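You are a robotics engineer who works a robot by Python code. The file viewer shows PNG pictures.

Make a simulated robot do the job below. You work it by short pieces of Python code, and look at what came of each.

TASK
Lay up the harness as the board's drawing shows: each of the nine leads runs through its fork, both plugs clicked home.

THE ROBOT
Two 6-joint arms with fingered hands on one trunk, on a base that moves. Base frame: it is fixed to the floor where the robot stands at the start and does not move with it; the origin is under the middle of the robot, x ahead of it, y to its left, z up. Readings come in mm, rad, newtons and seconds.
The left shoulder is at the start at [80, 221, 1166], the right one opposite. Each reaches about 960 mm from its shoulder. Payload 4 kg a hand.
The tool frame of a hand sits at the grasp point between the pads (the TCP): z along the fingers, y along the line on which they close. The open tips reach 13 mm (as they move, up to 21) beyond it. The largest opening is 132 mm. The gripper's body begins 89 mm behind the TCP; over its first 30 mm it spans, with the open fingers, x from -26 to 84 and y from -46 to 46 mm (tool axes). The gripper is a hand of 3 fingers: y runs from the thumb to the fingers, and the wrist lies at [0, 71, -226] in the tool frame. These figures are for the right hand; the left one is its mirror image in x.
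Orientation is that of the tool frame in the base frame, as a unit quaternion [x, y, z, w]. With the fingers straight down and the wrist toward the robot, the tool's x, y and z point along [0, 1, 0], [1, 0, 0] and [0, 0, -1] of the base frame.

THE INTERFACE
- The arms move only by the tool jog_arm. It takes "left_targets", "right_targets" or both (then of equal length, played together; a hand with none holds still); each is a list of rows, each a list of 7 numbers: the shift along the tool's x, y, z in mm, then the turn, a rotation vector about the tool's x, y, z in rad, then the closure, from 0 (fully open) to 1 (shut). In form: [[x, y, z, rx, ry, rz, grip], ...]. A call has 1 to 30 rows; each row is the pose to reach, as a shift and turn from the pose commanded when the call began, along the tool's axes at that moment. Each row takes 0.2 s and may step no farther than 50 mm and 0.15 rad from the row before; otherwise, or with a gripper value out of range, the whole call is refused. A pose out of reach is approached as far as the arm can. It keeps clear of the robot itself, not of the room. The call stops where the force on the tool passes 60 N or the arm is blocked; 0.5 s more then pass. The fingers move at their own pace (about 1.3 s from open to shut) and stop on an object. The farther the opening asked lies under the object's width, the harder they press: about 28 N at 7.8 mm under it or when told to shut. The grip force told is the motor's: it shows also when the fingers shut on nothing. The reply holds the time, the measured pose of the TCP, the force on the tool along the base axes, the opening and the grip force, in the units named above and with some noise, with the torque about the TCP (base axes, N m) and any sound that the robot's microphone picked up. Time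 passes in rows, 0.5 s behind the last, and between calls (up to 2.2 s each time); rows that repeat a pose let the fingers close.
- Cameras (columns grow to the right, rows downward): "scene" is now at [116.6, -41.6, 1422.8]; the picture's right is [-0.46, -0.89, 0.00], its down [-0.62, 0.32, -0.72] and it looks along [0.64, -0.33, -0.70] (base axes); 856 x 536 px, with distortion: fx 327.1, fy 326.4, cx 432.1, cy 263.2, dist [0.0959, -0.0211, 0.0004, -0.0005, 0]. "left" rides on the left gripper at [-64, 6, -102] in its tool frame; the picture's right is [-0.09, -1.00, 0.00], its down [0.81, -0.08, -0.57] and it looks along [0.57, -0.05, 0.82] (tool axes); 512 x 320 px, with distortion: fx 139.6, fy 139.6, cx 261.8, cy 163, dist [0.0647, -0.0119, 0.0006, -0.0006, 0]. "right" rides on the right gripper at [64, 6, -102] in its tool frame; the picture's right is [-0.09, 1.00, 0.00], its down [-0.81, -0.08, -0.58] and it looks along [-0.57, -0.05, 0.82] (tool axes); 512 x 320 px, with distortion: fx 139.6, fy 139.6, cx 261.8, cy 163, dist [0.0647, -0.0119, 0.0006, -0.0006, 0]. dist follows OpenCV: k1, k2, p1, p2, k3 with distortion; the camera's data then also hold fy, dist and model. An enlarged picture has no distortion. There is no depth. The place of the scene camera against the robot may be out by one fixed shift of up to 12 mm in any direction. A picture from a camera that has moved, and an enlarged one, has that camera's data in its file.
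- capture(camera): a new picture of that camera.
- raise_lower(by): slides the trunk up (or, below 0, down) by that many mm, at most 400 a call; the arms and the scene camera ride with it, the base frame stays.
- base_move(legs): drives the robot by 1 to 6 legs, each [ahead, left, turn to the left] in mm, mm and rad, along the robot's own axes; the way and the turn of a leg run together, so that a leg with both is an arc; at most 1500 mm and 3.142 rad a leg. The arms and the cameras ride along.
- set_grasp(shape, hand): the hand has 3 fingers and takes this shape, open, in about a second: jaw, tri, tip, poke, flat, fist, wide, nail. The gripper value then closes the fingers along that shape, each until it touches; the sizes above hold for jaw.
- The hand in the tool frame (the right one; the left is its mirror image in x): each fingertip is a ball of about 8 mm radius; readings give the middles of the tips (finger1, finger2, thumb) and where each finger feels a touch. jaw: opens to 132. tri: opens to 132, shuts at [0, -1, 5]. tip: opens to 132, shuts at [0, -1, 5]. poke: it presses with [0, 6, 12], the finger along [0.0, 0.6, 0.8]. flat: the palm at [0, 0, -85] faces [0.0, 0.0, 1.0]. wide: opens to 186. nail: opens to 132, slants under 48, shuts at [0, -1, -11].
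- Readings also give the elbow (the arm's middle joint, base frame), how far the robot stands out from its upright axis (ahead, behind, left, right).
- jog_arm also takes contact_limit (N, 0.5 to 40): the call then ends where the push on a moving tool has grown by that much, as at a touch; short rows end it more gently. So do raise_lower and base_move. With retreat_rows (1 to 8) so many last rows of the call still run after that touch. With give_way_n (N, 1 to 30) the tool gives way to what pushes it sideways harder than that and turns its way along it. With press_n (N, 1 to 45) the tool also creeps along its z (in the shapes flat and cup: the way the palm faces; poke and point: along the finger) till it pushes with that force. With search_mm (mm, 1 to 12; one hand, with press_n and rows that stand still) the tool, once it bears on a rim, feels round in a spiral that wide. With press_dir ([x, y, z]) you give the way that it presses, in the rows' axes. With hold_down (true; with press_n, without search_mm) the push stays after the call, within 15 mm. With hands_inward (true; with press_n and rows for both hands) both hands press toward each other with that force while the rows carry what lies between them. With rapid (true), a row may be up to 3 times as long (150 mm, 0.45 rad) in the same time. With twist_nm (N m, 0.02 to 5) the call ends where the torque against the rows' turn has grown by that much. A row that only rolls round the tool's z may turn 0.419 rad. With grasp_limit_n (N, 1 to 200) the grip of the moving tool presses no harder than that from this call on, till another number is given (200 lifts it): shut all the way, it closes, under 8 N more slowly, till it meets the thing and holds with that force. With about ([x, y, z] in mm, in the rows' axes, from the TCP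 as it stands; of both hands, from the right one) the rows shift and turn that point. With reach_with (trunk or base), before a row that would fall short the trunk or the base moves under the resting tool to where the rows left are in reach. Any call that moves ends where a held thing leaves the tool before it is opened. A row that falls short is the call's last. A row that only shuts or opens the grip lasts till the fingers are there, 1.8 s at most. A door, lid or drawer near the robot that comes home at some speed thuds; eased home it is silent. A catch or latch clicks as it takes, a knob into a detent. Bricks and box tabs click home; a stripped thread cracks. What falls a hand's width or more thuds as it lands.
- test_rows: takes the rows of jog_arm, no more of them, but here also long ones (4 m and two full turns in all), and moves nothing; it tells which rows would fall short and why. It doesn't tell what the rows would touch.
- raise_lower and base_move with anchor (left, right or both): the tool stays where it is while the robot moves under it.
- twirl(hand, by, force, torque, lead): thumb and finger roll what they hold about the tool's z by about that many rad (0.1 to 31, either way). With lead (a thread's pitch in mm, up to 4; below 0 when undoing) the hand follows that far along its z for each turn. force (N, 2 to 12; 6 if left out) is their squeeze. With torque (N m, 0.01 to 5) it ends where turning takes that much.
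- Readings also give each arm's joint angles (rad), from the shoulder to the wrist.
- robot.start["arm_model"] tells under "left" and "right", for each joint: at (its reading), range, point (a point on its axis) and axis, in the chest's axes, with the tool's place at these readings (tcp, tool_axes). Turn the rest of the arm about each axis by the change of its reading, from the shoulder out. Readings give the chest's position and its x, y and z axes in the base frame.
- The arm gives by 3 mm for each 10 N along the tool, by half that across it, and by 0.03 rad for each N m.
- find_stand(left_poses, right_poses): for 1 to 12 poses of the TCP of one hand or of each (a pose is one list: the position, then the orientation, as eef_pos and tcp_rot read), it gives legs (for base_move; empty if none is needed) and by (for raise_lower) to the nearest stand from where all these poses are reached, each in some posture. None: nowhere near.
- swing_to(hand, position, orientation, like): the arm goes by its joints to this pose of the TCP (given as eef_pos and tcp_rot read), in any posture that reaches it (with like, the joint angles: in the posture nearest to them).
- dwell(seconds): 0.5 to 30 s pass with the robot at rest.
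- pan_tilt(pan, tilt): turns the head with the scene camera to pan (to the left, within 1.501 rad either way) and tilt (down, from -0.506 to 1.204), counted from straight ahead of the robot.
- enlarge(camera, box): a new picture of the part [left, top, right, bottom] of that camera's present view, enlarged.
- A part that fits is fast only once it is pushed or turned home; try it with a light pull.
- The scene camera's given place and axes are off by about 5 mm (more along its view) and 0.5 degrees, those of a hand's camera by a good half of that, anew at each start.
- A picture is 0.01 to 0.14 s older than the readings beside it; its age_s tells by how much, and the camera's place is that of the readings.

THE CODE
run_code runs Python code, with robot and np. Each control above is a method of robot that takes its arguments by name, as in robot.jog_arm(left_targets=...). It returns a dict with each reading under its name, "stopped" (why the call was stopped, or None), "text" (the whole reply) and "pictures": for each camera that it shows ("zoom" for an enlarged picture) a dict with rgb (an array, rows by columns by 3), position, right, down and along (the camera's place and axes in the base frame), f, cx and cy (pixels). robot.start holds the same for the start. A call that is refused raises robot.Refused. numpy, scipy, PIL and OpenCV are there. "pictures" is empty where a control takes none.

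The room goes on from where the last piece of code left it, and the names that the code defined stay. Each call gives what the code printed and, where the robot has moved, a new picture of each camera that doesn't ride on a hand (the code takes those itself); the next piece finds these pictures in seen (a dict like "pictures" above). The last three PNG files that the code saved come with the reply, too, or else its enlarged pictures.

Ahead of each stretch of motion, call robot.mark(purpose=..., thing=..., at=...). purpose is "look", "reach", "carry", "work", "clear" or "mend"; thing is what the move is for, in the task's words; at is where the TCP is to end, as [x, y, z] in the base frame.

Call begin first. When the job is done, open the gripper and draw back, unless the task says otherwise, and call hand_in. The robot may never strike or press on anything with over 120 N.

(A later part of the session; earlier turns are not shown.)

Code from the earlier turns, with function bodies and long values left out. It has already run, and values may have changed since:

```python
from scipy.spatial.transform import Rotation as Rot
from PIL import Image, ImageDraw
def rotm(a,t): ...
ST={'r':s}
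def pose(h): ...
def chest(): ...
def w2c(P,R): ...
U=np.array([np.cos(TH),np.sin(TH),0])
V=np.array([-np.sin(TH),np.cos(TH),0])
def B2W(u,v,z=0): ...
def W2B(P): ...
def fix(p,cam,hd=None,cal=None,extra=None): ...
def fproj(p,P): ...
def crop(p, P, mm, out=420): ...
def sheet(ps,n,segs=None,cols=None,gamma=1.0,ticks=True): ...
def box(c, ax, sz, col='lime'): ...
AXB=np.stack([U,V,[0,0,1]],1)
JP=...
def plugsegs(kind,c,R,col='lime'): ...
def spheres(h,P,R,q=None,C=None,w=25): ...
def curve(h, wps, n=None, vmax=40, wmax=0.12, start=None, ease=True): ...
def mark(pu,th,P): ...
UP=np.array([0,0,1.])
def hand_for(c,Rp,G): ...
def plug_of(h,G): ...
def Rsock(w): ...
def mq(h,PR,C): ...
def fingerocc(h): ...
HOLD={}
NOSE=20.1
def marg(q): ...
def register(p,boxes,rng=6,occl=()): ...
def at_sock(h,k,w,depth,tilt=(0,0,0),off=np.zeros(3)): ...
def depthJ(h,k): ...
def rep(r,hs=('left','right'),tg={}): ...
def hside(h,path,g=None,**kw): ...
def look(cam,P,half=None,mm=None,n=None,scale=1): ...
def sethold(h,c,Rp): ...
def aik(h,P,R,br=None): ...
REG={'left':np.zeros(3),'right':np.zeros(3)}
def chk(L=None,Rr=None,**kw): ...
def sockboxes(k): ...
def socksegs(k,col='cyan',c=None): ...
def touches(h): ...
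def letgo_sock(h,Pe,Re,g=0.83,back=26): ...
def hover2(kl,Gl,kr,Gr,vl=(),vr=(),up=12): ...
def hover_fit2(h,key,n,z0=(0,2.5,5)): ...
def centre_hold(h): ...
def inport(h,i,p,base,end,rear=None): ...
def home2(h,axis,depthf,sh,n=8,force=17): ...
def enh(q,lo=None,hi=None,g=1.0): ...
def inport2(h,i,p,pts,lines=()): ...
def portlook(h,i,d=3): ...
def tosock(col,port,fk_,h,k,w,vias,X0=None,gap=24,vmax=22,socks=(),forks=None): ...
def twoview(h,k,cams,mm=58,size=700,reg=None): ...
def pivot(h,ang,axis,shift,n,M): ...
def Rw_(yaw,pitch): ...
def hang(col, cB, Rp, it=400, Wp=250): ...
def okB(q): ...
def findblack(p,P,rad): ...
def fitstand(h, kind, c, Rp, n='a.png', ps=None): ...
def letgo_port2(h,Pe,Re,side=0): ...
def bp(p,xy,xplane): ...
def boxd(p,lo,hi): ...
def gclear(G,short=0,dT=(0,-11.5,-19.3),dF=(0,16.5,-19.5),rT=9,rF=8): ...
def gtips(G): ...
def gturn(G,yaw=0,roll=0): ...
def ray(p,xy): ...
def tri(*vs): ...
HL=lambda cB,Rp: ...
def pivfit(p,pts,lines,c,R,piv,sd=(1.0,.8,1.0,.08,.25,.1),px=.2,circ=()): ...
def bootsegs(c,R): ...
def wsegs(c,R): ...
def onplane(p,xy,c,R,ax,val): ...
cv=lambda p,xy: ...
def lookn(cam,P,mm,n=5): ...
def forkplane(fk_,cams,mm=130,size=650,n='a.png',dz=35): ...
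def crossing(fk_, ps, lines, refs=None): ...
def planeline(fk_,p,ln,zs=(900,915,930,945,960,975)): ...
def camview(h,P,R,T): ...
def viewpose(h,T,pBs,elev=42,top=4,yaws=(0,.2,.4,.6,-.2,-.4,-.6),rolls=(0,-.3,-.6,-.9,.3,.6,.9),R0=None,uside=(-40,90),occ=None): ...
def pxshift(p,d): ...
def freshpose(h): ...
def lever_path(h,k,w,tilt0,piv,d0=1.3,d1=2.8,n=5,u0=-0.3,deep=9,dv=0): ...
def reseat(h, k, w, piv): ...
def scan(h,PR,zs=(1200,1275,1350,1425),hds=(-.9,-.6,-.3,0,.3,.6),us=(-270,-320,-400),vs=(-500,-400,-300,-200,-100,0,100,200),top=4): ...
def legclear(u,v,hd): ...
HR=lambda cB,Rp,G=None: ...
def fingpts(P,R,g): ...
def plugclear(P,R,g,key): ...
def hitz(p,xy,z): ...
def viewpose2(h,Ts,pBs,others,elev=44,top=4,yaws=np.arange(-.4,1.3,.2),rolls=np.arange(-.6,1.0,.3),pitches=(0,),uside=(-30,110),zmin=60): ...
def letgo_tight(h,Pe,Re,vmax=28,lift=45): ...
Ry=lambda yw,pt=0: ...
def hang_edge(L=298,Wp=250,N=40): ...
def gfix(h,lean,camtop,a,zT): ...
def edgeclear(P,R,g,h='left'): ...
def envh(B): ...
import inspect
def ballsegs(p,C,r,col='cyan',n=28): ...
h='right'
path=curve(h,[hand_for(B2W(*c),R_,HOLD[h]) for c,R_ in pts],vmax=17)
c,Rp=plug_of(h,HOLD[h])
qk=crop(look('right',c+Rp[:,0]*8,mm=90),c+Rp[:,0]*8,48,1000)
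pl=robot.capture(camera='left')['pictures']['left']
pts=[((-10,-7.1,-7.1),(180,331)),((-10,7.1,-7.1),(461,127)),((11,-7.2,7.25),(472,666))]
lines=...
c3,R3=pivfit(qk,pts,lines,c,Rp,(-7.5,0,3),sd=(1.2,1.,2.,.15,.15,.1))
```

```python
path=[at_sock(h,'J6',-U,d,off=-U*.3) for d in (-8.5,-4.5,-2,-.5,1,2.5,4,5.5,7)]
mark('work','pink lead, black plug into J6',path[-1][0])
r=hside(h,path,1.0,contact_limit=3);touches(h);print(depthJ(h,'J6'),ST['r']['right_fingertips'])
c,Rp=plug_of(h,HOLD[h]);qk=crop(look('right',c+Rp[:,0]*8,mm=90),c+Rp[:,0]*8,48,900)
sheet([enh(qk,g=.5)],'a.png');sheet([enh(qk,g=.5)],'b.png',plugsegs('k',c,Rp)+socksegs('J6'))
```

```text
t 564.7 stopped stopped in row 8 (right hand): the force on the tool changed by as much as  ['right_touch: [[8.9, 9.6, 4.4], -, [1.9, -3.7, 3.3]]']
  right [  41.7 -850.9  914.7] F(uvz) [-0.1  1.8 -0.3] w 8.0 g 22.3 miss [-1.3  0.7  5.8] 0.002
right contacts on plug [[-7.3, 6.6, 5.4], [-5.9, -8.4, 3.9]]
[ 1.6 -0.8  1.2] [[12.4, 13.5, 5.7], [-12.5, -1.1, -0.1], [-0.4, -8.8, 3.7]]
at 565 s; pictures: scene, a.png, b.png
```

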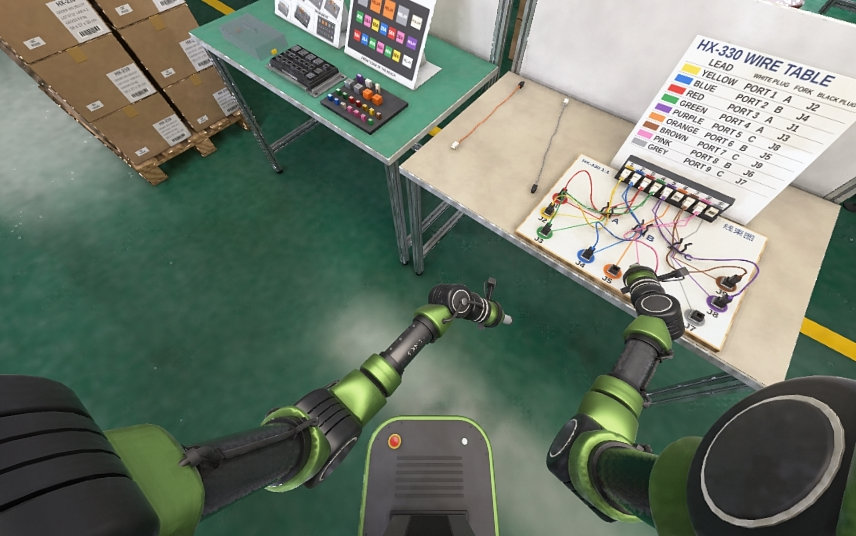

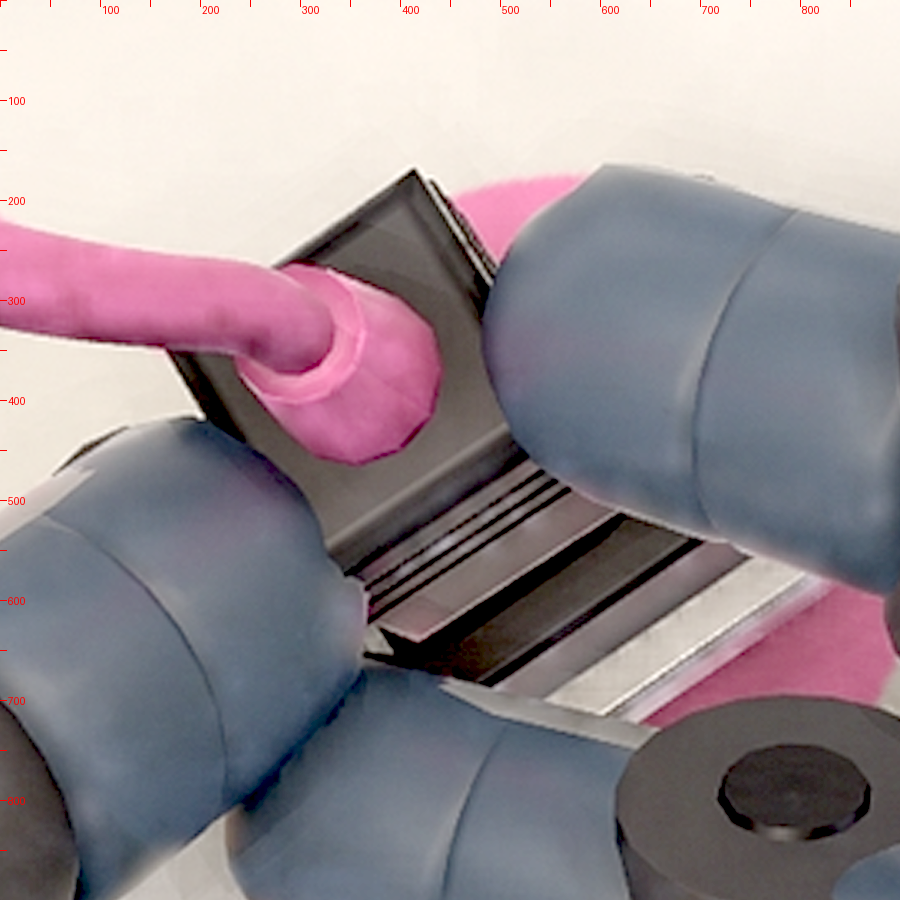

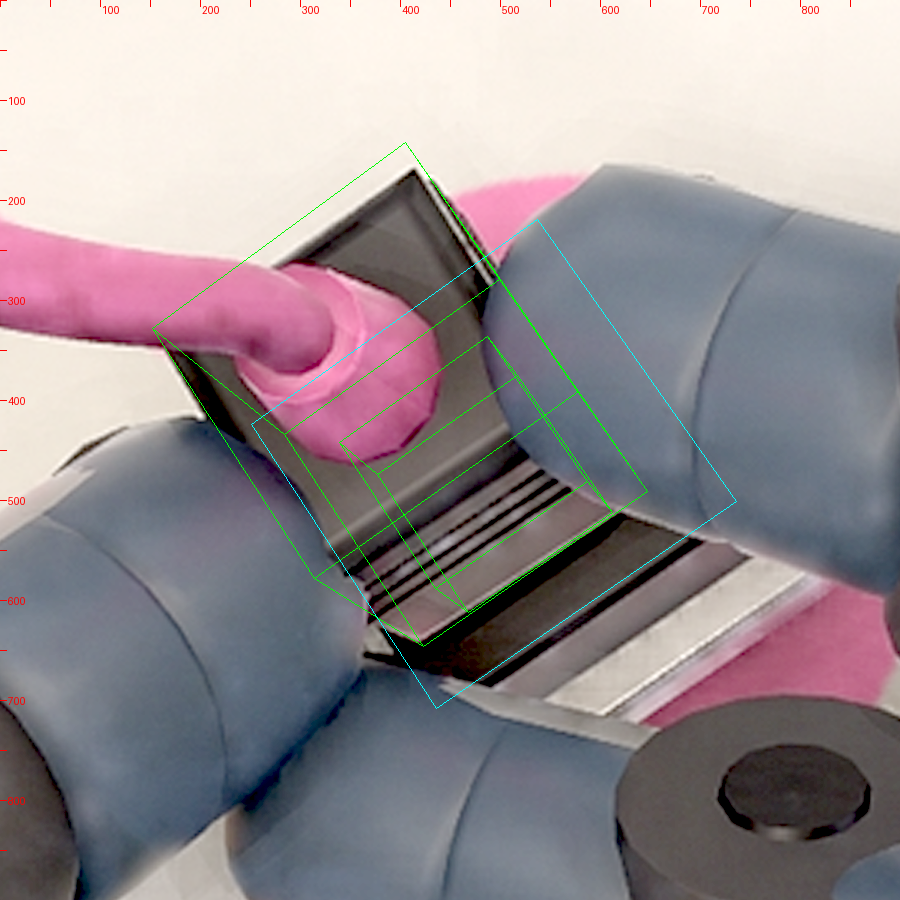

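```python
print(r['text'][:900])
pts=[((-10,-7.1,-7.1),(163,347)),((-10,7.1,-7.1),(415,168)),((11,-7.2,7.25),(421,642))]
lines=[((-10,-7,7.2),(-10,7,7.2),[(336,562),(514,438)]),((11,-7,7.25),(11,7,7.25),[(617,512)]),((-10,-7.2,-7),(-10,-7.2,7),[(208,418)]),((-10,7.2,-7),(-10,7.2,7),[(490,283)]),((-10,-7.25,7.25),(11,-7.25,7.25),[(372,620)])]
c3,R3=pivfit(qk,pts,lines,c,Rp,(-7.5,0,3),sd=(1.2,1.,2.,.15,.15,.1))
print(JP['J6']-W2B(c3+R3[:,0]*NOSE),Rot.from_matrix(Rsock(-U).T@R3).as_rotvec().round(3).tolist())
qw=crop(look('right',c+Rp[:,0]*8,mm=130),c+Rp[:,0]*8,80,900)
cs=B2W(*JP['J6'])
sheet([enh(qw,g=.5)],'b.png',plugsegs('k',c3,R3)+socksegs('J6')+box(cs,AXB,[(-5.7,5.7),(-5.7,5.7),(0,0)],'yellow'))
```

```text
t: 564.7
left_eef_pos: [78.1, -446.5, 848.5]
left_tcp_rot: [-0.083, 0.976, -0.042, 0.198]
left_contact_force: [-0.6, 0.4, -0.4]
left_ft_torque: [0.0, 0.03, -0.01]
left_grip_width: 50.2
left_grasp_force: 0.1
left_shape: tip
left_fingertips: [[-11.9, 32.8, 4.5], [11.6, 33.4, 5.4], [-0.1, -34.1, 4.4]]
left_joint angles: [-0.696, 0.106, 0.0, 1.333, -2.323, 0.956, -1.71]
left_elbow: [-349.5, -309.8, 1129.0]
right_eef_pos: [348.0, -760.5, 911.6]
right_tcp_rot: [0.867, -0.328, 0.375, 0.03]
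right_contact_force: [0.2, 1.8, -0.3]
right_ft_torque: [0.01, -0.02, 0.01]
right_grip_width: 8.0
right_grasp_force: 22.3
right_shape: tip
right_fingertips: [[12.4, 13.5, 5.7], [-12.5, -1.1, -0.1], [-0.4, -8.8, 3.7]]
right_touch: [[8.9, 9.6, 4.4], -, [1.9, -3.7, 3.3]]
right_joint angles: [0.719, -0.01, 0.0, 1.504, 0.867, -0.593, 1.311]
right_elbow: [-164.9, -688.1, 1123.4]
right joints allow a turn about the t
pivot shift [ 1.3 -0.5 -0.4] turn [0.02, -0.002, 0.014] sd [0.83 0.14 0.31 0.02 0.01 0.02] res [ 0.  -0.4 -0.4 -0.1  0.   0.1 -0.2 -0.3 -0.   0.1 -0.1  0.1]
[ 1.24 -0.81  2.5 ] [0.018, -0.001, 0.013]
at 565 s; pictures: b.png
```

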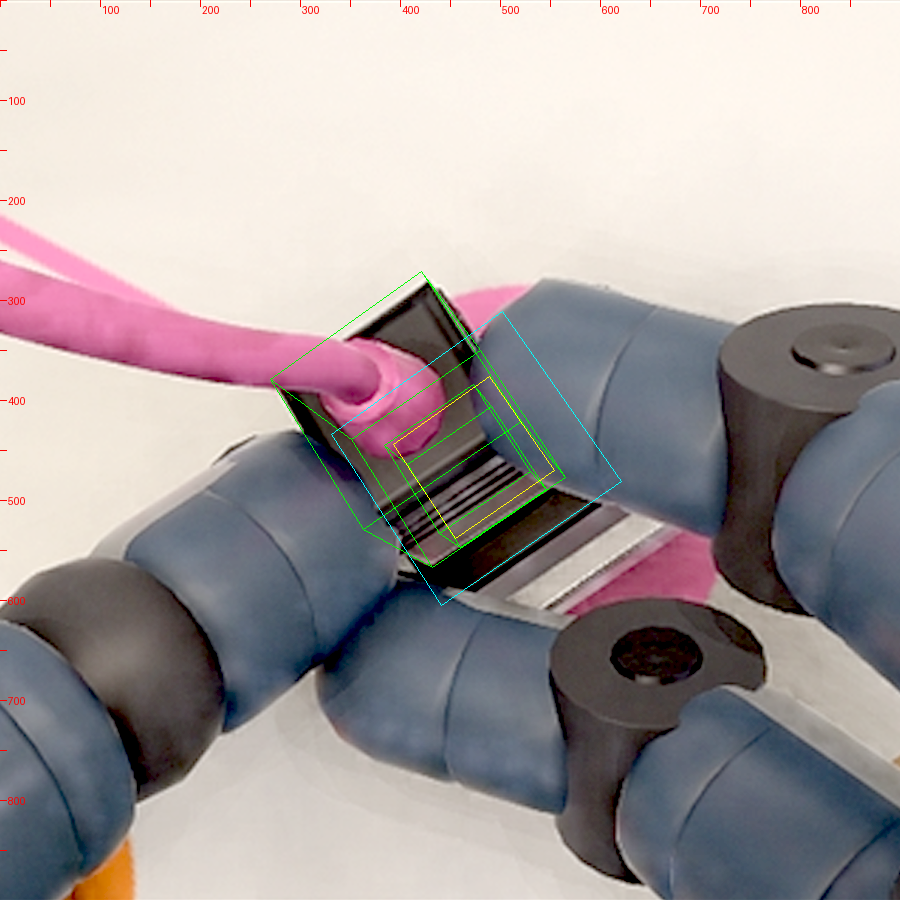

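```python
sethold(h,c3,R3);P,R=pose(h)
path=[(P-UP*d+U*.3+V*.2,R) for d in np.arange(1,8.1,1.0)]
r=hside(h,path,1.0,contact_limit=6);touches(h);print(depthJ(h,'J6'),ST['r']['right_fingertips'])
c,Rp=plug_of(h,HOLD[h]);qk=crop(look('right',c+Rp[:,0]*8,mm=90),c+Rp[:,0]*8,48,900)
sheet([enh(qk,g=.5)],'b.png',plugsegs('k',c,Rp)+socksegs('J6'))
```

```text
tips [[-9.1, 12.4, 4.5], [0.3, -12.9, 16.3], [-6.6, -13.3, 3.2]]
t 566.6 stopped stopped in row 7 (right hand): the force on the tool changed by as much as  ['right_touch: [[9.0, 8.8, 5.3], -, [2.2, -4.9, 2.7]]']
  right [  42.6 -850.   913.5] F(uvz) [-0.8  1.3  1.1] w 8.2 g 22.1 miss [0.6 0.7 6.8] 0.007
right contacts on plug [[-8.0, 6.7, 4.6], [-8.2, -8.8, 4.1]]
[ 0.3 -1.6  3.6] [[12.4, 13.5, 5.7], [-12.2, -0.5, -1.2], [0.2, -10.0, 3.4]]
at 567 s; pictures: scene, b.png
```

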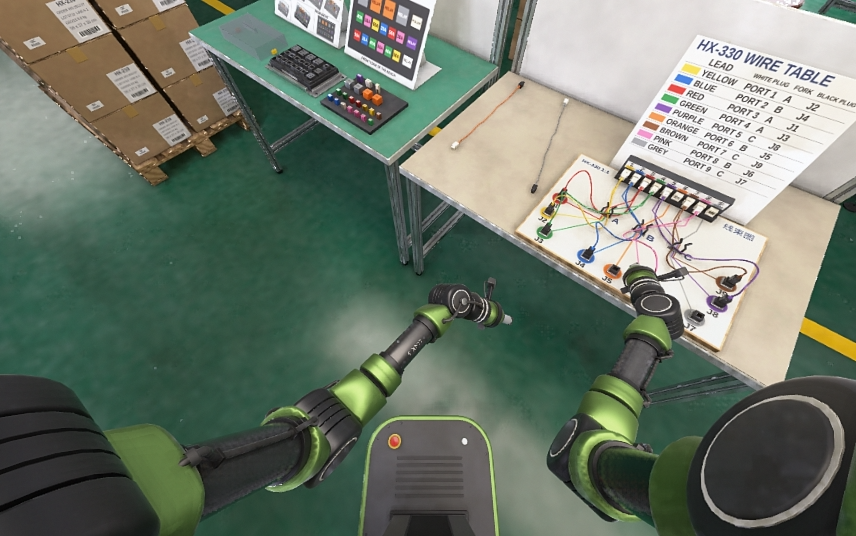

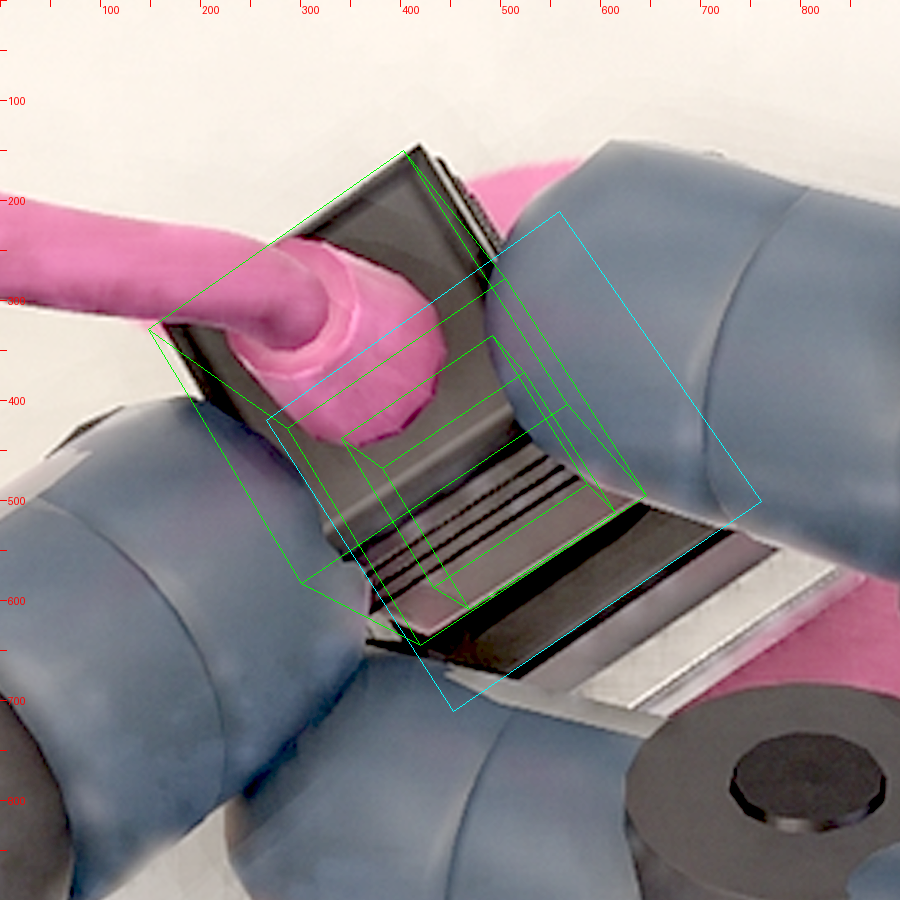

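```python
qz=crop(look('right',c+Rp[:,0]*4,mm=70),c+Rp[:,0]*4,38,1200)
sheet([enh(qz,g=.45)],'a.png')
pts=[((-10,-7.1,-7.1),(162,322)),((-10,7.1,-7.1),(420,144)),((11,-7.2,7.25),(428,632))]
lines=[((-10,-7,7.2),(-10,7,7.2),[(336,545),(514,422)]),((11,-7,7.25),(11,7,7.25),[(642,500)]),((-10,-7.2,-7),(-10,-7.2,7),[(205,398)]),((-10,7.2,-7),(-10,7.2,7),[(494,258)]),((-10,-7.25,7.25),(11,-7.25,7.25),[(376,612)])]
print(Rp.T@(qk['position']-c))
ray_=(c-qk['position'])/np.linalg.norm(c-qk['position'])
for dd in (1,0,-1,-2,-3,-4):
    c4,R4=pivfit(qk,pts,lines,c+ray_*dd,Rp,(-7.5,0,3),sd=(.05,1.5,2.,.15,.15,.1))
    print('   ',dd,(JP['J6']-W2B(c4+R4[:,0]*NOSE)).round(1),Rot.from_matrix(Rsock(-U).T@R4).as_rotvec().round(3).tolist())
```

```text
[-119.15   11.55   40.04]
pivot shift [-0.   0.6 -0.7] turn [0.005, -0.038, -0.006] sd [0.05 0.17 0.1  0.02 0.01 0.02] res [ 0.3 -0.2 -0.4  0.2 -0.1  0.3  0.1 -0.1  0.1  0.4 -0.4  0.3]
    1 [ 0.4 -1.3  4.7] [0.028, -0.035, 0.011]
pivot shift [-0.   0.5 -0.6] turn [0.007, -0.035, -0.002] sd [0.05 0.16 0.1  0.02 0.01 0.02] res [ 0.2 -0.2 -0.4  0.1 -0.   0.3  0.  -0.2  0.1  0.3 -0.3  0.2]
    0 [ 0.6 -1.1  3.7] [0.03, -0.032, 0.015]
pivot shift [-0.   0.5 -0.6] turn [0.01, -0.031, 0.002] sd [0.05 0.15 0.11 0.02 0.01 0.02] res [ 0.1 -0.3 -0.3  0.  -0.   0.3 -0.  -0.2  0.1  0.2 -0.3  0.2]
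    -1 [ 0.8 -0.9  2.8] [0.033, -0.028, 0.019]
pivot shift [ 0.   0.5 -0.6] turn [0.014, -0.027, 0.007] sd [0.05 0.14 0.11 0.02 0.01 0.02] res [ 0.  -0.4 -0.3 -0.1  0.   0.3 -0.1 -0.3  0.   0.1 -0.2  0.2]
    -2 [ 1.1 -0.7  1.8] [0.037, -0.024, 0.023]
pivot shift [ 0.   0.5 -0.6] turn [0.019, -0.022, 0.011] sd [0.05 0.14 0.12 0.02 0.01 0.02] res [-0.1 -0.4 -0.3 -0.2  0.   0.2 -0.1 -0.4 -0.   0.1 -0.1  0.1]
    -3 [ 1.3 -0.5  0.8] [0.042, -0.019, 0.028]
pivot shift [ 0.   0.5 -0.6] turn [0.023, -0.018, 0.016] sd [0.05 0.14 0.13 0.02 0.01 0.02] res [-0.1 -0.5 -0.2 -0.3  0.1  0.2 -0.2 -0.5 -0.   0.  -0.1  0.1]
    -4 [ 1.5 -0.3 -0.1] [0.046, -0.015, 0.033]
at 567 s; pictures: a.png
```

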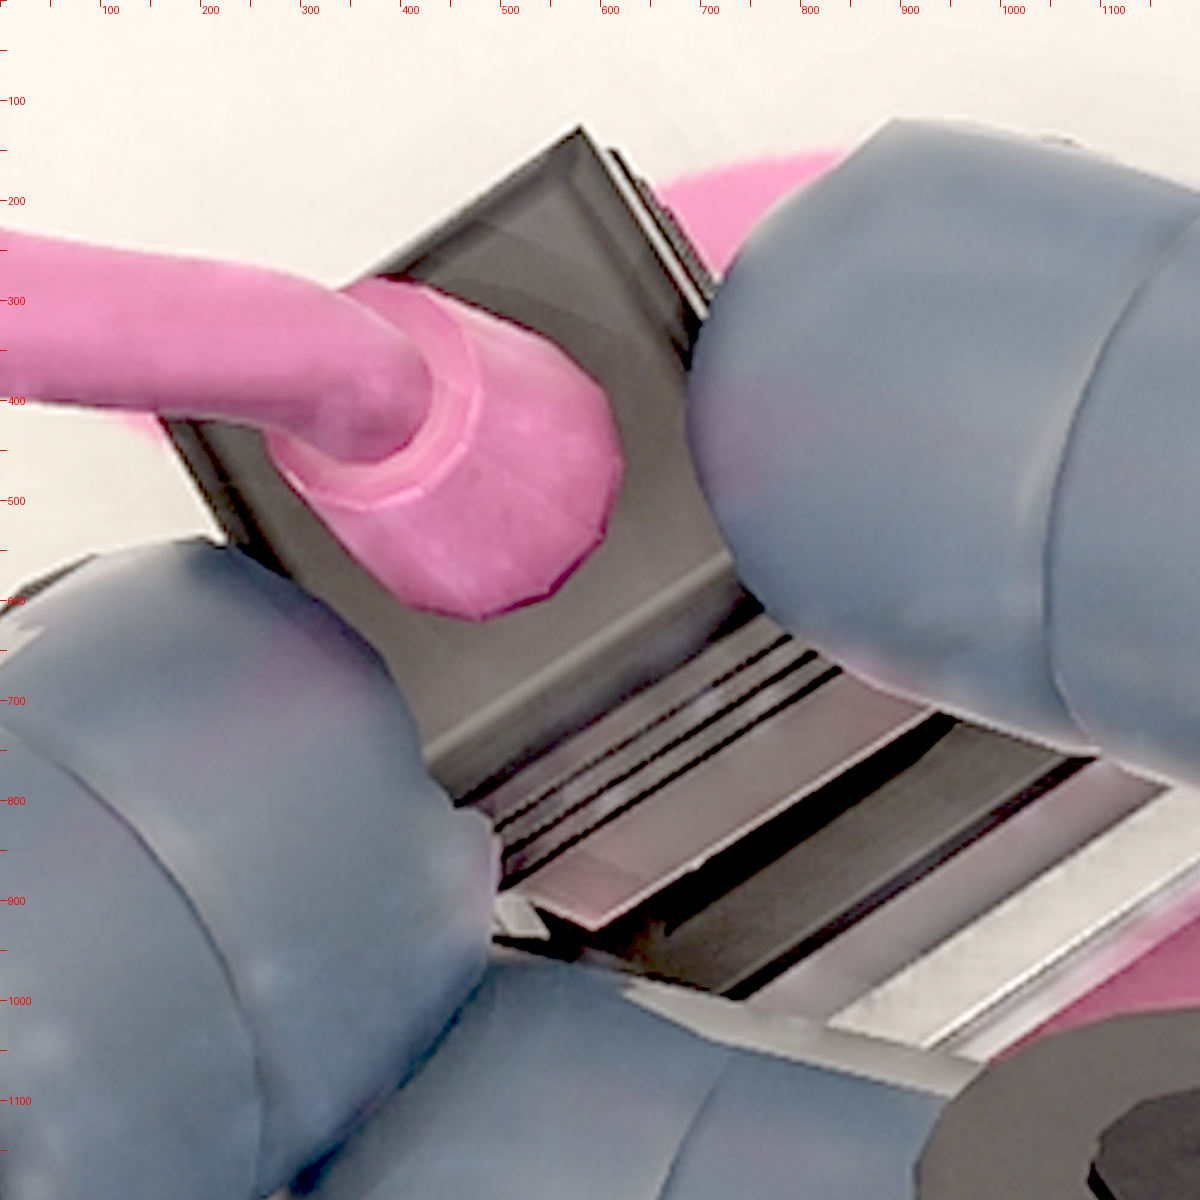

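```python
Pm=cs-U*5
acc=[crop(look('right',Pm,mm=40),Pm,20,800) for _ in range(8)]
qa=dict(acc[0]);A=np.mean([a['rgb'].astype(float) for a in acc],0);print(np.percentile(A,[1,5,10,20,30]))
qa['rgb']=(255*np.clip(A/70,0,1)**.6).astype(np.uint8)
c4,R4=pivfit(qk,pts,lines,c+ray_*-2,Rp,(-7.5,0,3),sd=(.05,1.5,2.,.15,.15,.1))
qb=dict(qa)
sheet([qa],'a.png');sheet([qa],'b.png',plugsegs('k',c4,R4)+socksegs('J6')+box(cs,AXB,[(-5.7,5.7),(-5.7,5.7),(0,0)],'yellow'))
```

```text
[ 6.38 18.5  28.38 41.   48.5 ]
pivot shift [ 0.   0.5 -0.6] turn [0.014, -0.027, 0.007] sd [0.05 0.14 0.11 0.02 0.01 0.02] res [ 0.  -0.4 -0.3 -0.1  0.   0.3 -0.1 -0.3  0.   0.1 -0.2  0.2]
at 567 s; pictures: a.png, b.png
```

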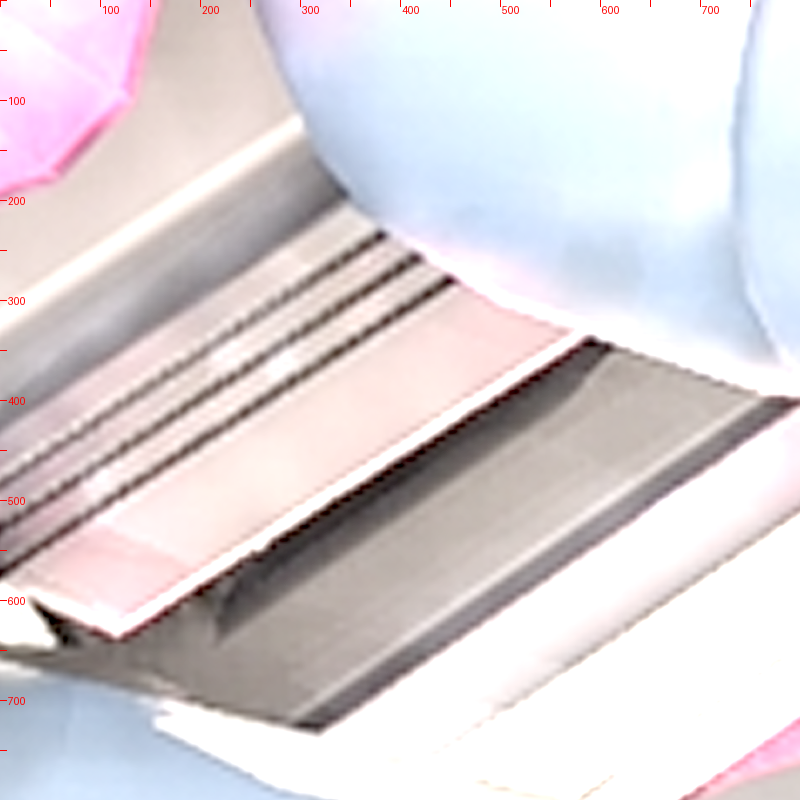

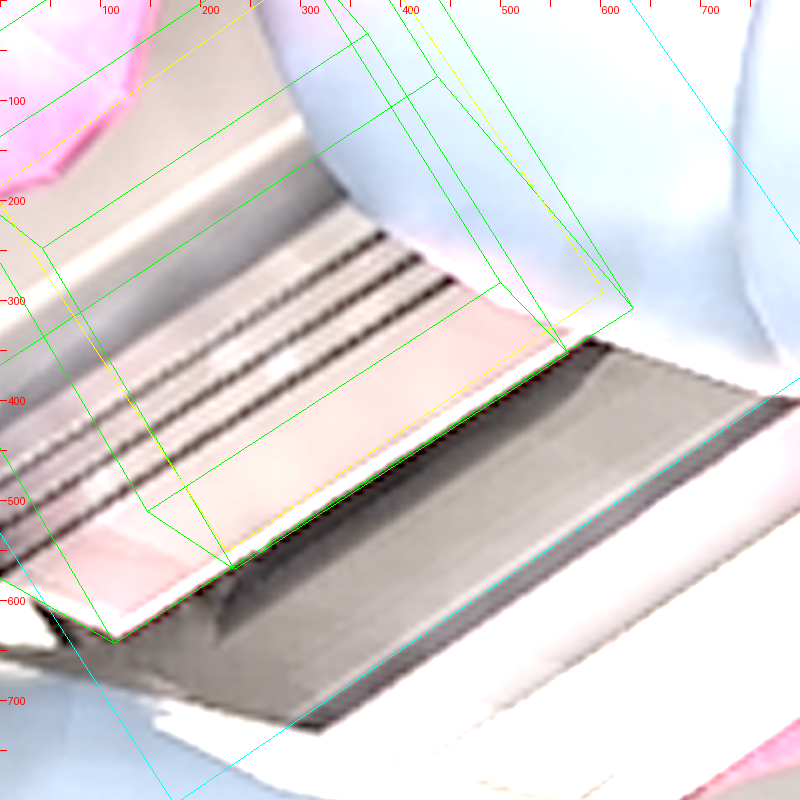

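```python
T=cs+UP*6;PLh,RLh=pose('left');print(camview('left',PLh,RLh,T),(AXB.T@RLh).round(2))
out=[];C=chest();So=spheres('right',*pose('right'),aik('right',*w2c(*pose('right'))),C)
for pB in [(-200,-600,870),(-150,-620,880),(-110,-640,890),(-100,-600,890),(-80,-660,900),(-160,-600,900)]:
  for yw in np.arange(-.6,.7,.2):
    for pt in np.arange(0,.9,.15):
      for rl in(-.4,-.2,0,.2,.4):
        d=T-B2W(*pB);ax=np.cross(d,UP);ax/=np.linalg.norm(ax)
        R2=rotm(UP,yw)@rotm(ax,pt)@RLh@rotm([0,0,1],rl);P2=B2W(*pB);o,px,el,dist=camview('left',P2,R2,T)
        if not(120<px[0]<400 and 60<px[1]<150) or el>25: continue
        q=mq('left',(P2,R2),C);m=marg(q)
        if m<.2: continue
        out.append((round(np.linalg.norm(P2-PLh)/300+Rot.from_matrix(RLh.T@R2).magnitude()+dist/250,2),pB,round(yw,1),round(pt,2),rl,o.tolist(),px.tolist(),el,dist,round(m,2),(P2,R2)))
out.sort(key=lambda a:a[0])
for o in out[:12]: print(o[:-1])
```

```text
(array([-257., -555.,  969.]), array([ 872., -160.]), 10, 440) [[-0.87 -0.29  0.4 ]
 [-0.31  0.95  0.01]
 [-0.38 -0.11 -0.92]]
(np.float64(2.48), (-110, -640, 890), np.float64(0.2), np.float64(0.45), 0, [-139.0, -580.0, 991.0], [385.0, 136.0], 16, 351, np.float64(0.36))
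(np.float64(2.48), (-110, -640, 890), np.float64(0.4), np.float64(0.6), 0.4, [-152.0, -598.0, 995.0], [395.0, 123.0], 17, 346, np.float64(0.22))
(np.float64(2.49), (-150, -620, 880), np.float64(0.2), np.float64(0.6), 0.4, [-186.0, -574.0, 985.0], [397.0, 76.0], 14, 382, np.float64(0.27))
(np.float64(2.5), (-150, -620, 880), np.float64(-0.2), np.float64(0.45), -0.2, [-158.0, -545.0, 974.0], [389.0, 84.0], 12, 386, np.float64(0.25))
(np.float64(2.5), (-160, -600, 900), np.float64(0.0), np.float64(0.45), 0, [-178.0, -537.0, 1001.0], [390.0, 95.0], 15, 409, np.float64(0.64))
(np.float64(2.52), (-160, -600, 900), np.float64(-0.2), np.float64(0.3), -0.4, [-165.0, -528.0, 996.0], [398.0, 112.0], 14, 409, np.float64(0.65))
(np.float64(2.54), (-200, -600, 870), np.float64(0.0), np.float64(0.45), -0.2, [-226.0, -530.0, 965.0], [399.0, 104.0], 9, 436, np.float64(0.65))
(np.float64(2.54), (-200, -600, 870), np.float64(0.2), np.float64(0.6), 0.2, [-241.0, -546.0, 970.0], [397.0, 90.0], 10, 435, np.float64(0.32))
(np.float64(2.54), (-150, -620, 880), np.float64(0.2), np.float64(0.6), 0.2, [-188.0, -563.0, 979.0], [385.0, 105.0], 12, 390, np.float64(0.29))
(np.float64(2.55), (-150, -620, 880), np.float64(0.0), np.float64(0.45), -0.2, [-173.0, -548.0, 974.0], [386.0, 118.0], 12, 392, np.float64(0.49))
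(np.float64(2.55), (-160, -600, 900), np.float64(0.2), np.float64(0.45), 0, [-190.0, -542.0, 1001.0], [391.0, 128.0], 15, 413, np.float64(0.52))
(np.float64(2.56), (-150, -620, 880), np.float64(0.0), np.float64(0.3), -0.4, [-170.0, -550.0, 976.0], [398.0, 144.0], 12, 388, np.float64(0.42))
at 567 s; pictures: none, as the robot has not moved
```

```python
PV=out[9][-1];pv=curve('left',[PV],vmax=40,wmax=.12);print(len(pv),edgeclear(*PV,.62,'left'))
if chk(pv,None):
    mark('look','pink black plug at socket J6',PV[0]);r=hside('left',pv,.62);rep(r,['right']);touches('right')
    def lookavg(cam,P,mm,n=5):
        zs=[look(cam,P,mm=mm) for _ in range(n)];z=dict(zs[0]);z['rgb']=np.mean([a['rgb'] for a in zs],0).astype(np.uint8);return z
    c,Rp=plug_of(h,HOLD[h]);zl=lookavg('left',cs+UP*10,120);zl=register(zl,sockboxes('J6'),rng=5,occl=fingerocc(h)+[(c,10),(c+Rp[:,0]*15,6.5)])
    ql=crop(zl,cs+UP*10,80,800);qk=crop(look('right',c+Rp[:,0]*8,mm=90),c+Rp[:,0]*8,48,800)
    sheet([enh(ql,g=.5),enh(qk,g=.5)],'a.png');sheet([enh(ql,g=.5),enh(qk,g=.5)],'b.png',plugsegs('k',c,Rp)+socksegs('J6'))
```

```text
5 (123.5, 0)
left 5 rows; joint margin 0.49@4 jump 0.23 clear tips 839@0 fingers 868 body 909 cam 953 arm 989 q_end [-0.67  0.38  0.    0.79 -1.4   0.78 -2.36]
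arm-arm 177@4
t 568.3 stopped  []
  left [-148.5 -621.9  878.6] F(uvz) [-0.4 -0.1  0.3] w 50.2 g 0.0 miss [ 1.5 -1.9 -1.4] 0.001
t 568.3 stopped  ['right_touch: [[9.1, 8.1, 3.9], -, [2.1, -4.4, 3.5]]']
  right [  42.4 -850.   913.5] F(uvz) [-1.   2.   1.8] w 8.2 g 22.2
right contacts on plug [[-9.3, 5.8, 5.2], [-7.5, -8.3, 3.8]]
register left [ 1.2 -0.2  0.4] score 0.57 151
at 568 s; pictures: scene, a.png, b.png
```

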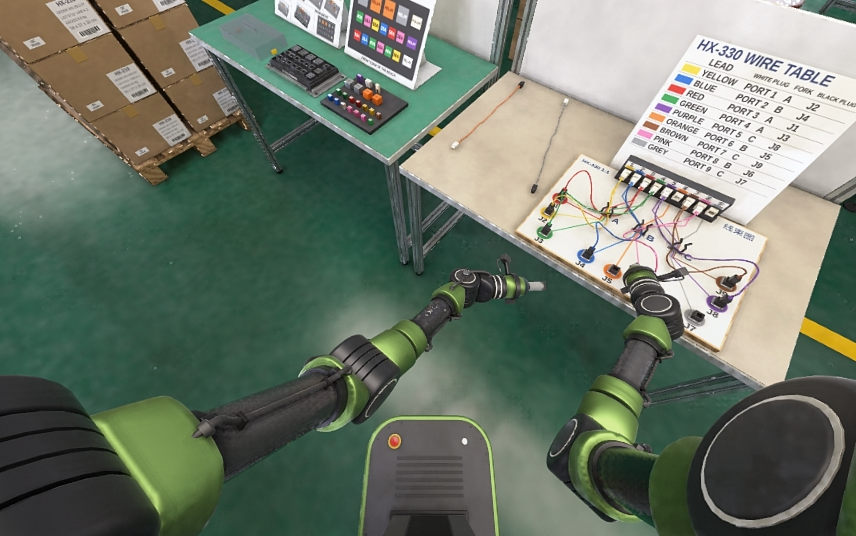

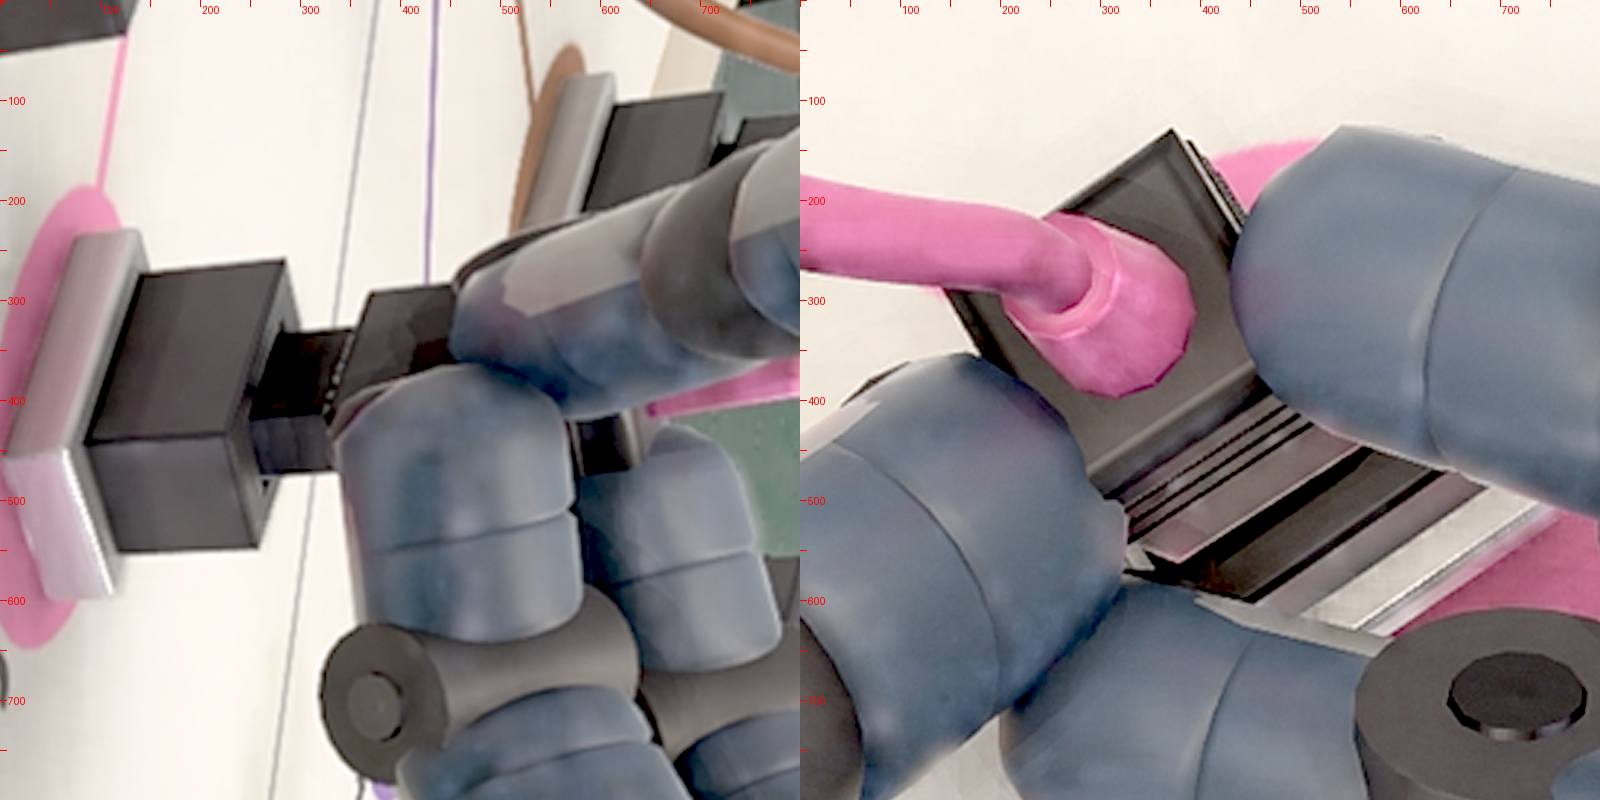

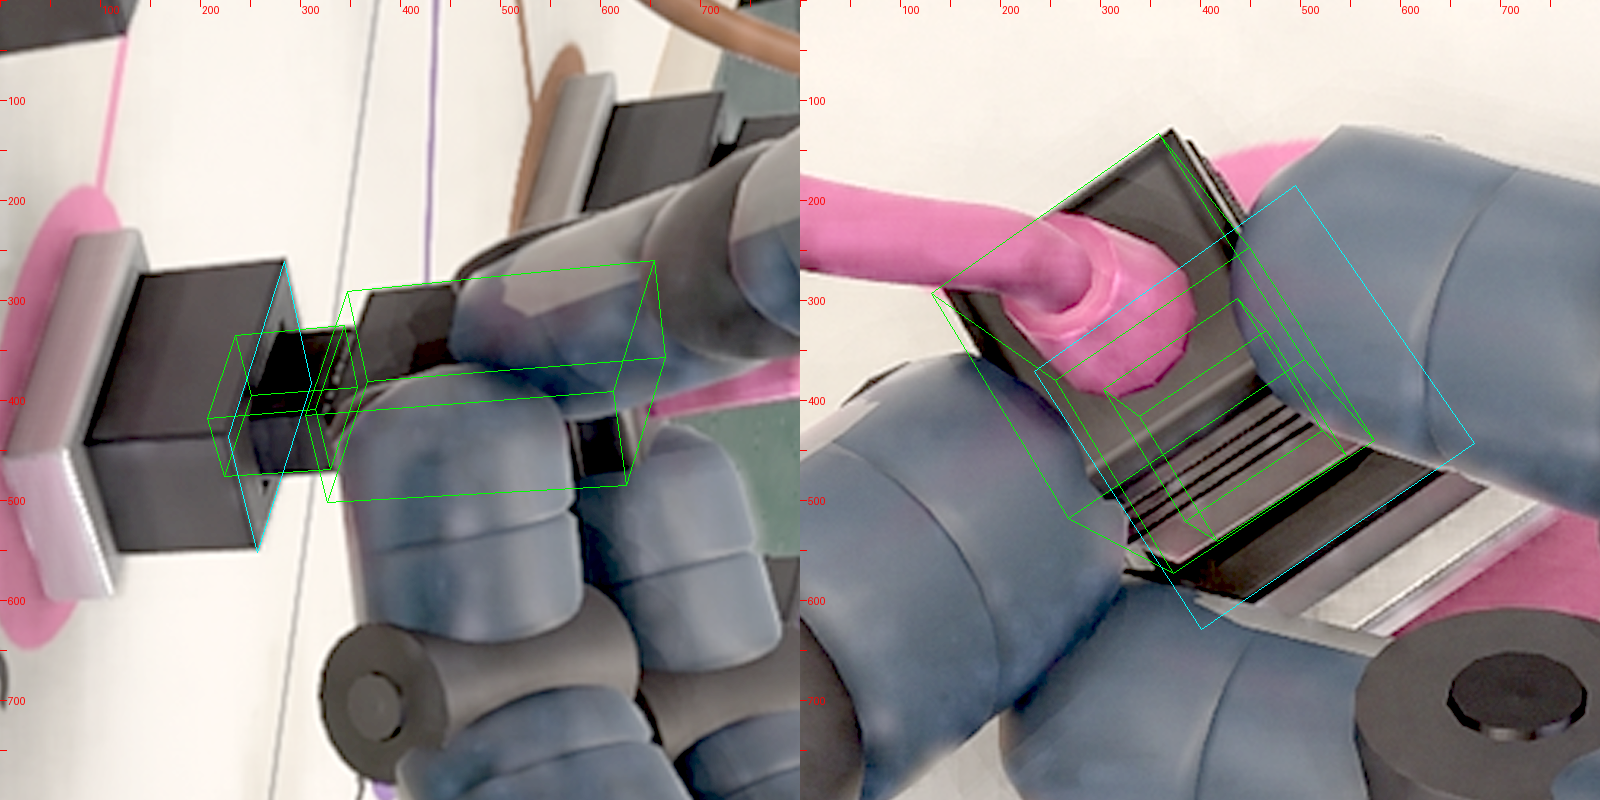

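```python
c4,R4=pivfit(qk,[(m,np.array(x)*800/900) for m,x in pts],[(a,b,[np.array(x)*800/900 for x in xs]) for a,b,xs in lines],c+ray_*-1.8,Rp,(-7.5,0,3),sd=(.05,1.5,2.,.15,.15,.1))
sethold(h,c4,R4);nose=c4+R4[:,0]*NOSE;print(depthJ(h,'J6'))
t4=Rot.from_matrix(Rsock(-U).T@R4).as_rotvec();print(t4.round(3).tolist())
P,R=pose(h);Q=Rsock(-U)@Rot.from_rotvec(t4*[0,0.3,0.5]).as_matrix()@R4.T
Pn=nose+Q@(P-nose)+V*.4;print(AXB.T@(Pn-P))
mark('work','pink lead, black plug into J6',Pn-UP*8)
r=hside(h,[(Pn,Q@R)]*7,1.0,press_n=12,press_dir=(R.T@-UP).tolist());touches(h);print(depthJ(h,'J6'),[l for l in r['text'].split('\n') if 'heard' in l or 'press' in l])
def sideJ(k,cam='left',mm=70):
    cs=B2W(*JP[k]);c,Rp=plug_of(h,HOLD[h]);zl=lookavg(cam,cs+UP*10,120,3);zl=register(zl,sockboxes(k),rng=5,occl=fingerocc(h)+[(c,10),(c+Rp[:,0]*15,6.5)])
    ql=crop(zl,cs+UP*10,mm,800);qk=crop(look(h,c+Rp[:,0]*8,mm=90),c+Rp[:,0]*8,48,800)
    sheet([enh(ql,g=.5),enh(qk,g=.5)],'b.png',plugsegs('k',c,Rp)+socksegs(k));return ql,qk
ql,qk=sideJ('J6')
```

```text
pivot shift [ 0.   0.5 -0.6] turn [0.014, -0.028, 0.006] sd [0.05 0.14 0.11 0.02 0.01 0.02] res [ 0.  -0.3 -0.3 -0.1  0.   0.3 -0.1 -0.3  0.   0.2 -0.2  0.2]
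tips [[-7.2, 11.7, 4.4], [1.4, -13.0, 17.1], [-5.8, -14.8, 2.7]]
[ 1.2 -0.7  2. ]
[0.036, -0.025, 0.023]
[-0.71 -0.22 -0.07]
t 570.0 stopped  ['right_mean force: [-1.6, 2.21, 8.91]', 'right_touch: [[9.0, 8.8, 3.8], -, [1.6, -4.7, 3.2]]']
  right [  41.3 -851.1  911.1] F(uvz) [-2.4  1.6 11.5] w 8.6 g 21.9 miss [-0.3 -0.8 -2.3] 0.007
right contacts on plug [[-7.3, 5.7, 5.6], [-5.8, -9.6, 4.3]]
[ 1.5 -0.2  4.3] []
register left [-0.5 -0.  -0.1] score 0.56 149
at 570 s; pictures: scene, b.png
```

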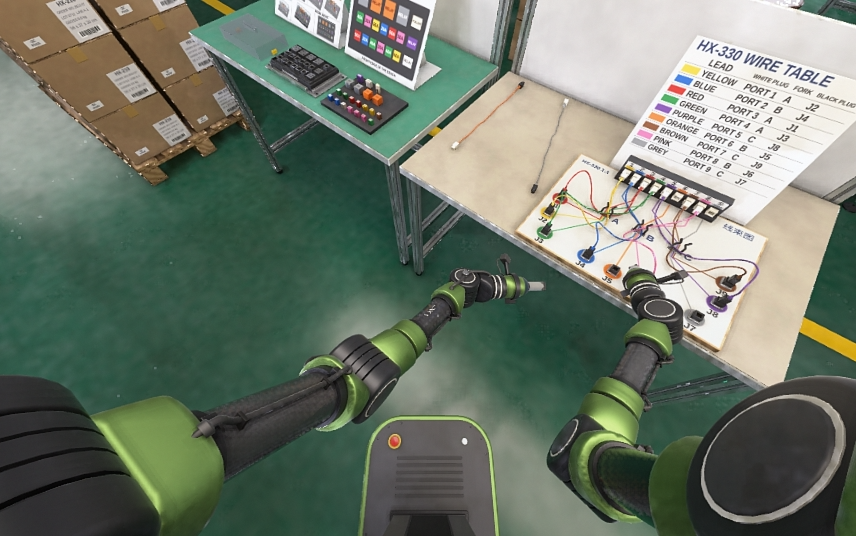

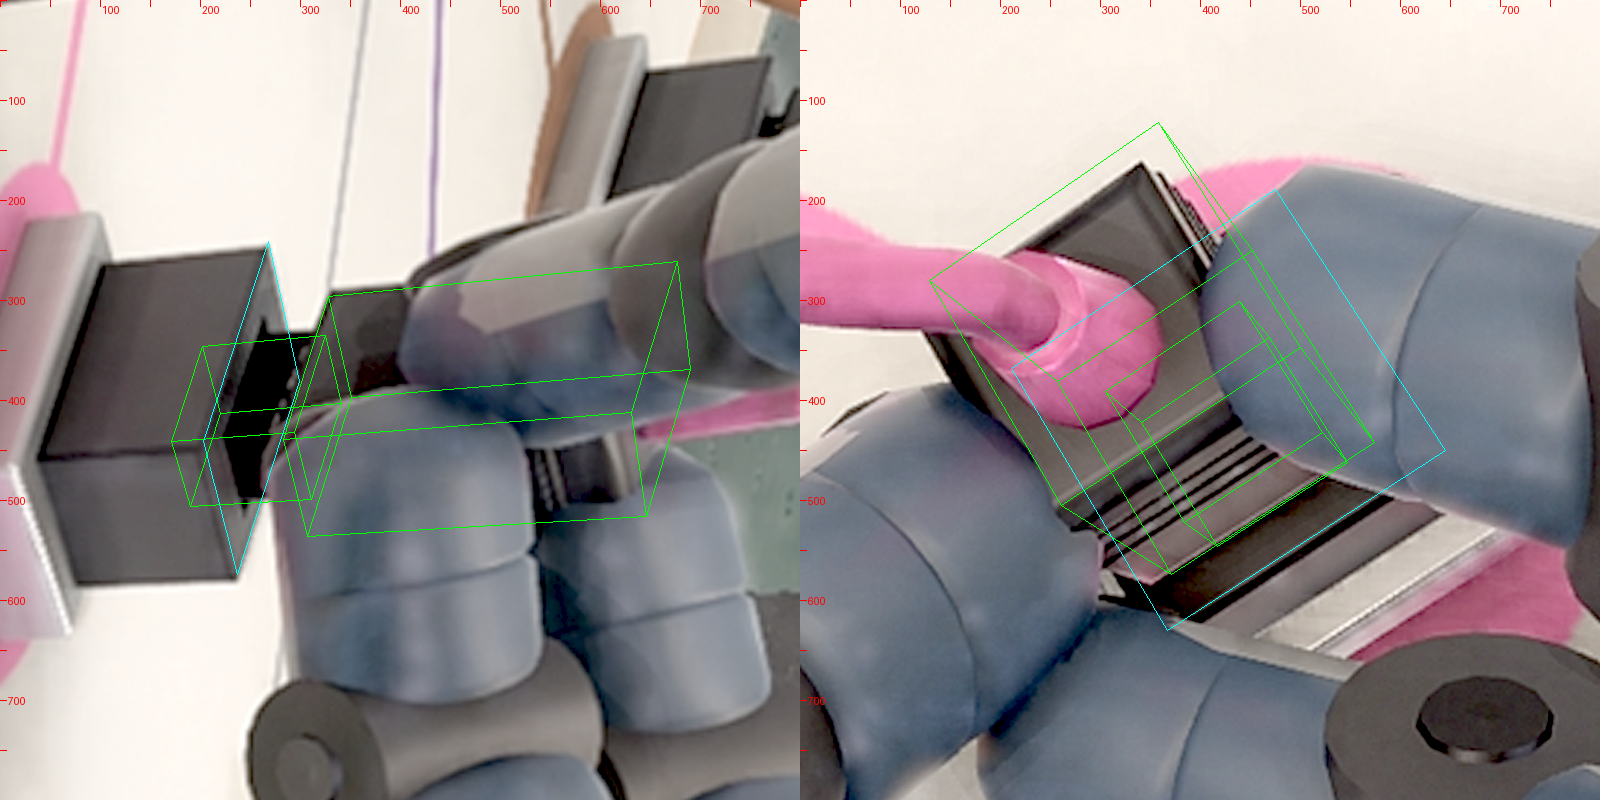

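```python
ok=home2(h,-UP,lambda:depthJ(h,'J6'),U*2.0-V*1.2,n=8,force=18);print(ok,ST['r']['right_grip_width'])
ql,qk=sideJ('J6')
```

```text
t 571.9 stopped  ['right_mean force: [-4.22, 2.07, 14.19]', 'right_touch: [[9.3, 7.9, 2.9], -, [1.7, -4.8, 3.5]]', 'heard: snap']
  right [  42.9 -852.4  905.1] F(uvz) [-5.5  0.6 18.1] w 8.9 g 21.8 miss [-0.4 -0.1 -6. ] 0.005
depth [-0.2  1.1 10.2]
t 573.0 stopped  ['right_mean force: [-2.97, 1.65, -2.78]', 'right_touch: [[8.7, 9.3, 3.8], -, [1.9, -4.4, 3.9]]']
  right [  43.1 -852.2  908. ] F(uvz) [-3.   0.9 -4.8] w 8.2 g 22.3 miss [  0.2   0.1 -10.9] 0.022
pull 2.8 N depth [0.2 0.8 7.6]
True 8.2
register left [0.8 0.  0.1] score 0.55 153
at 573 s; pictures: scene, b.png
```

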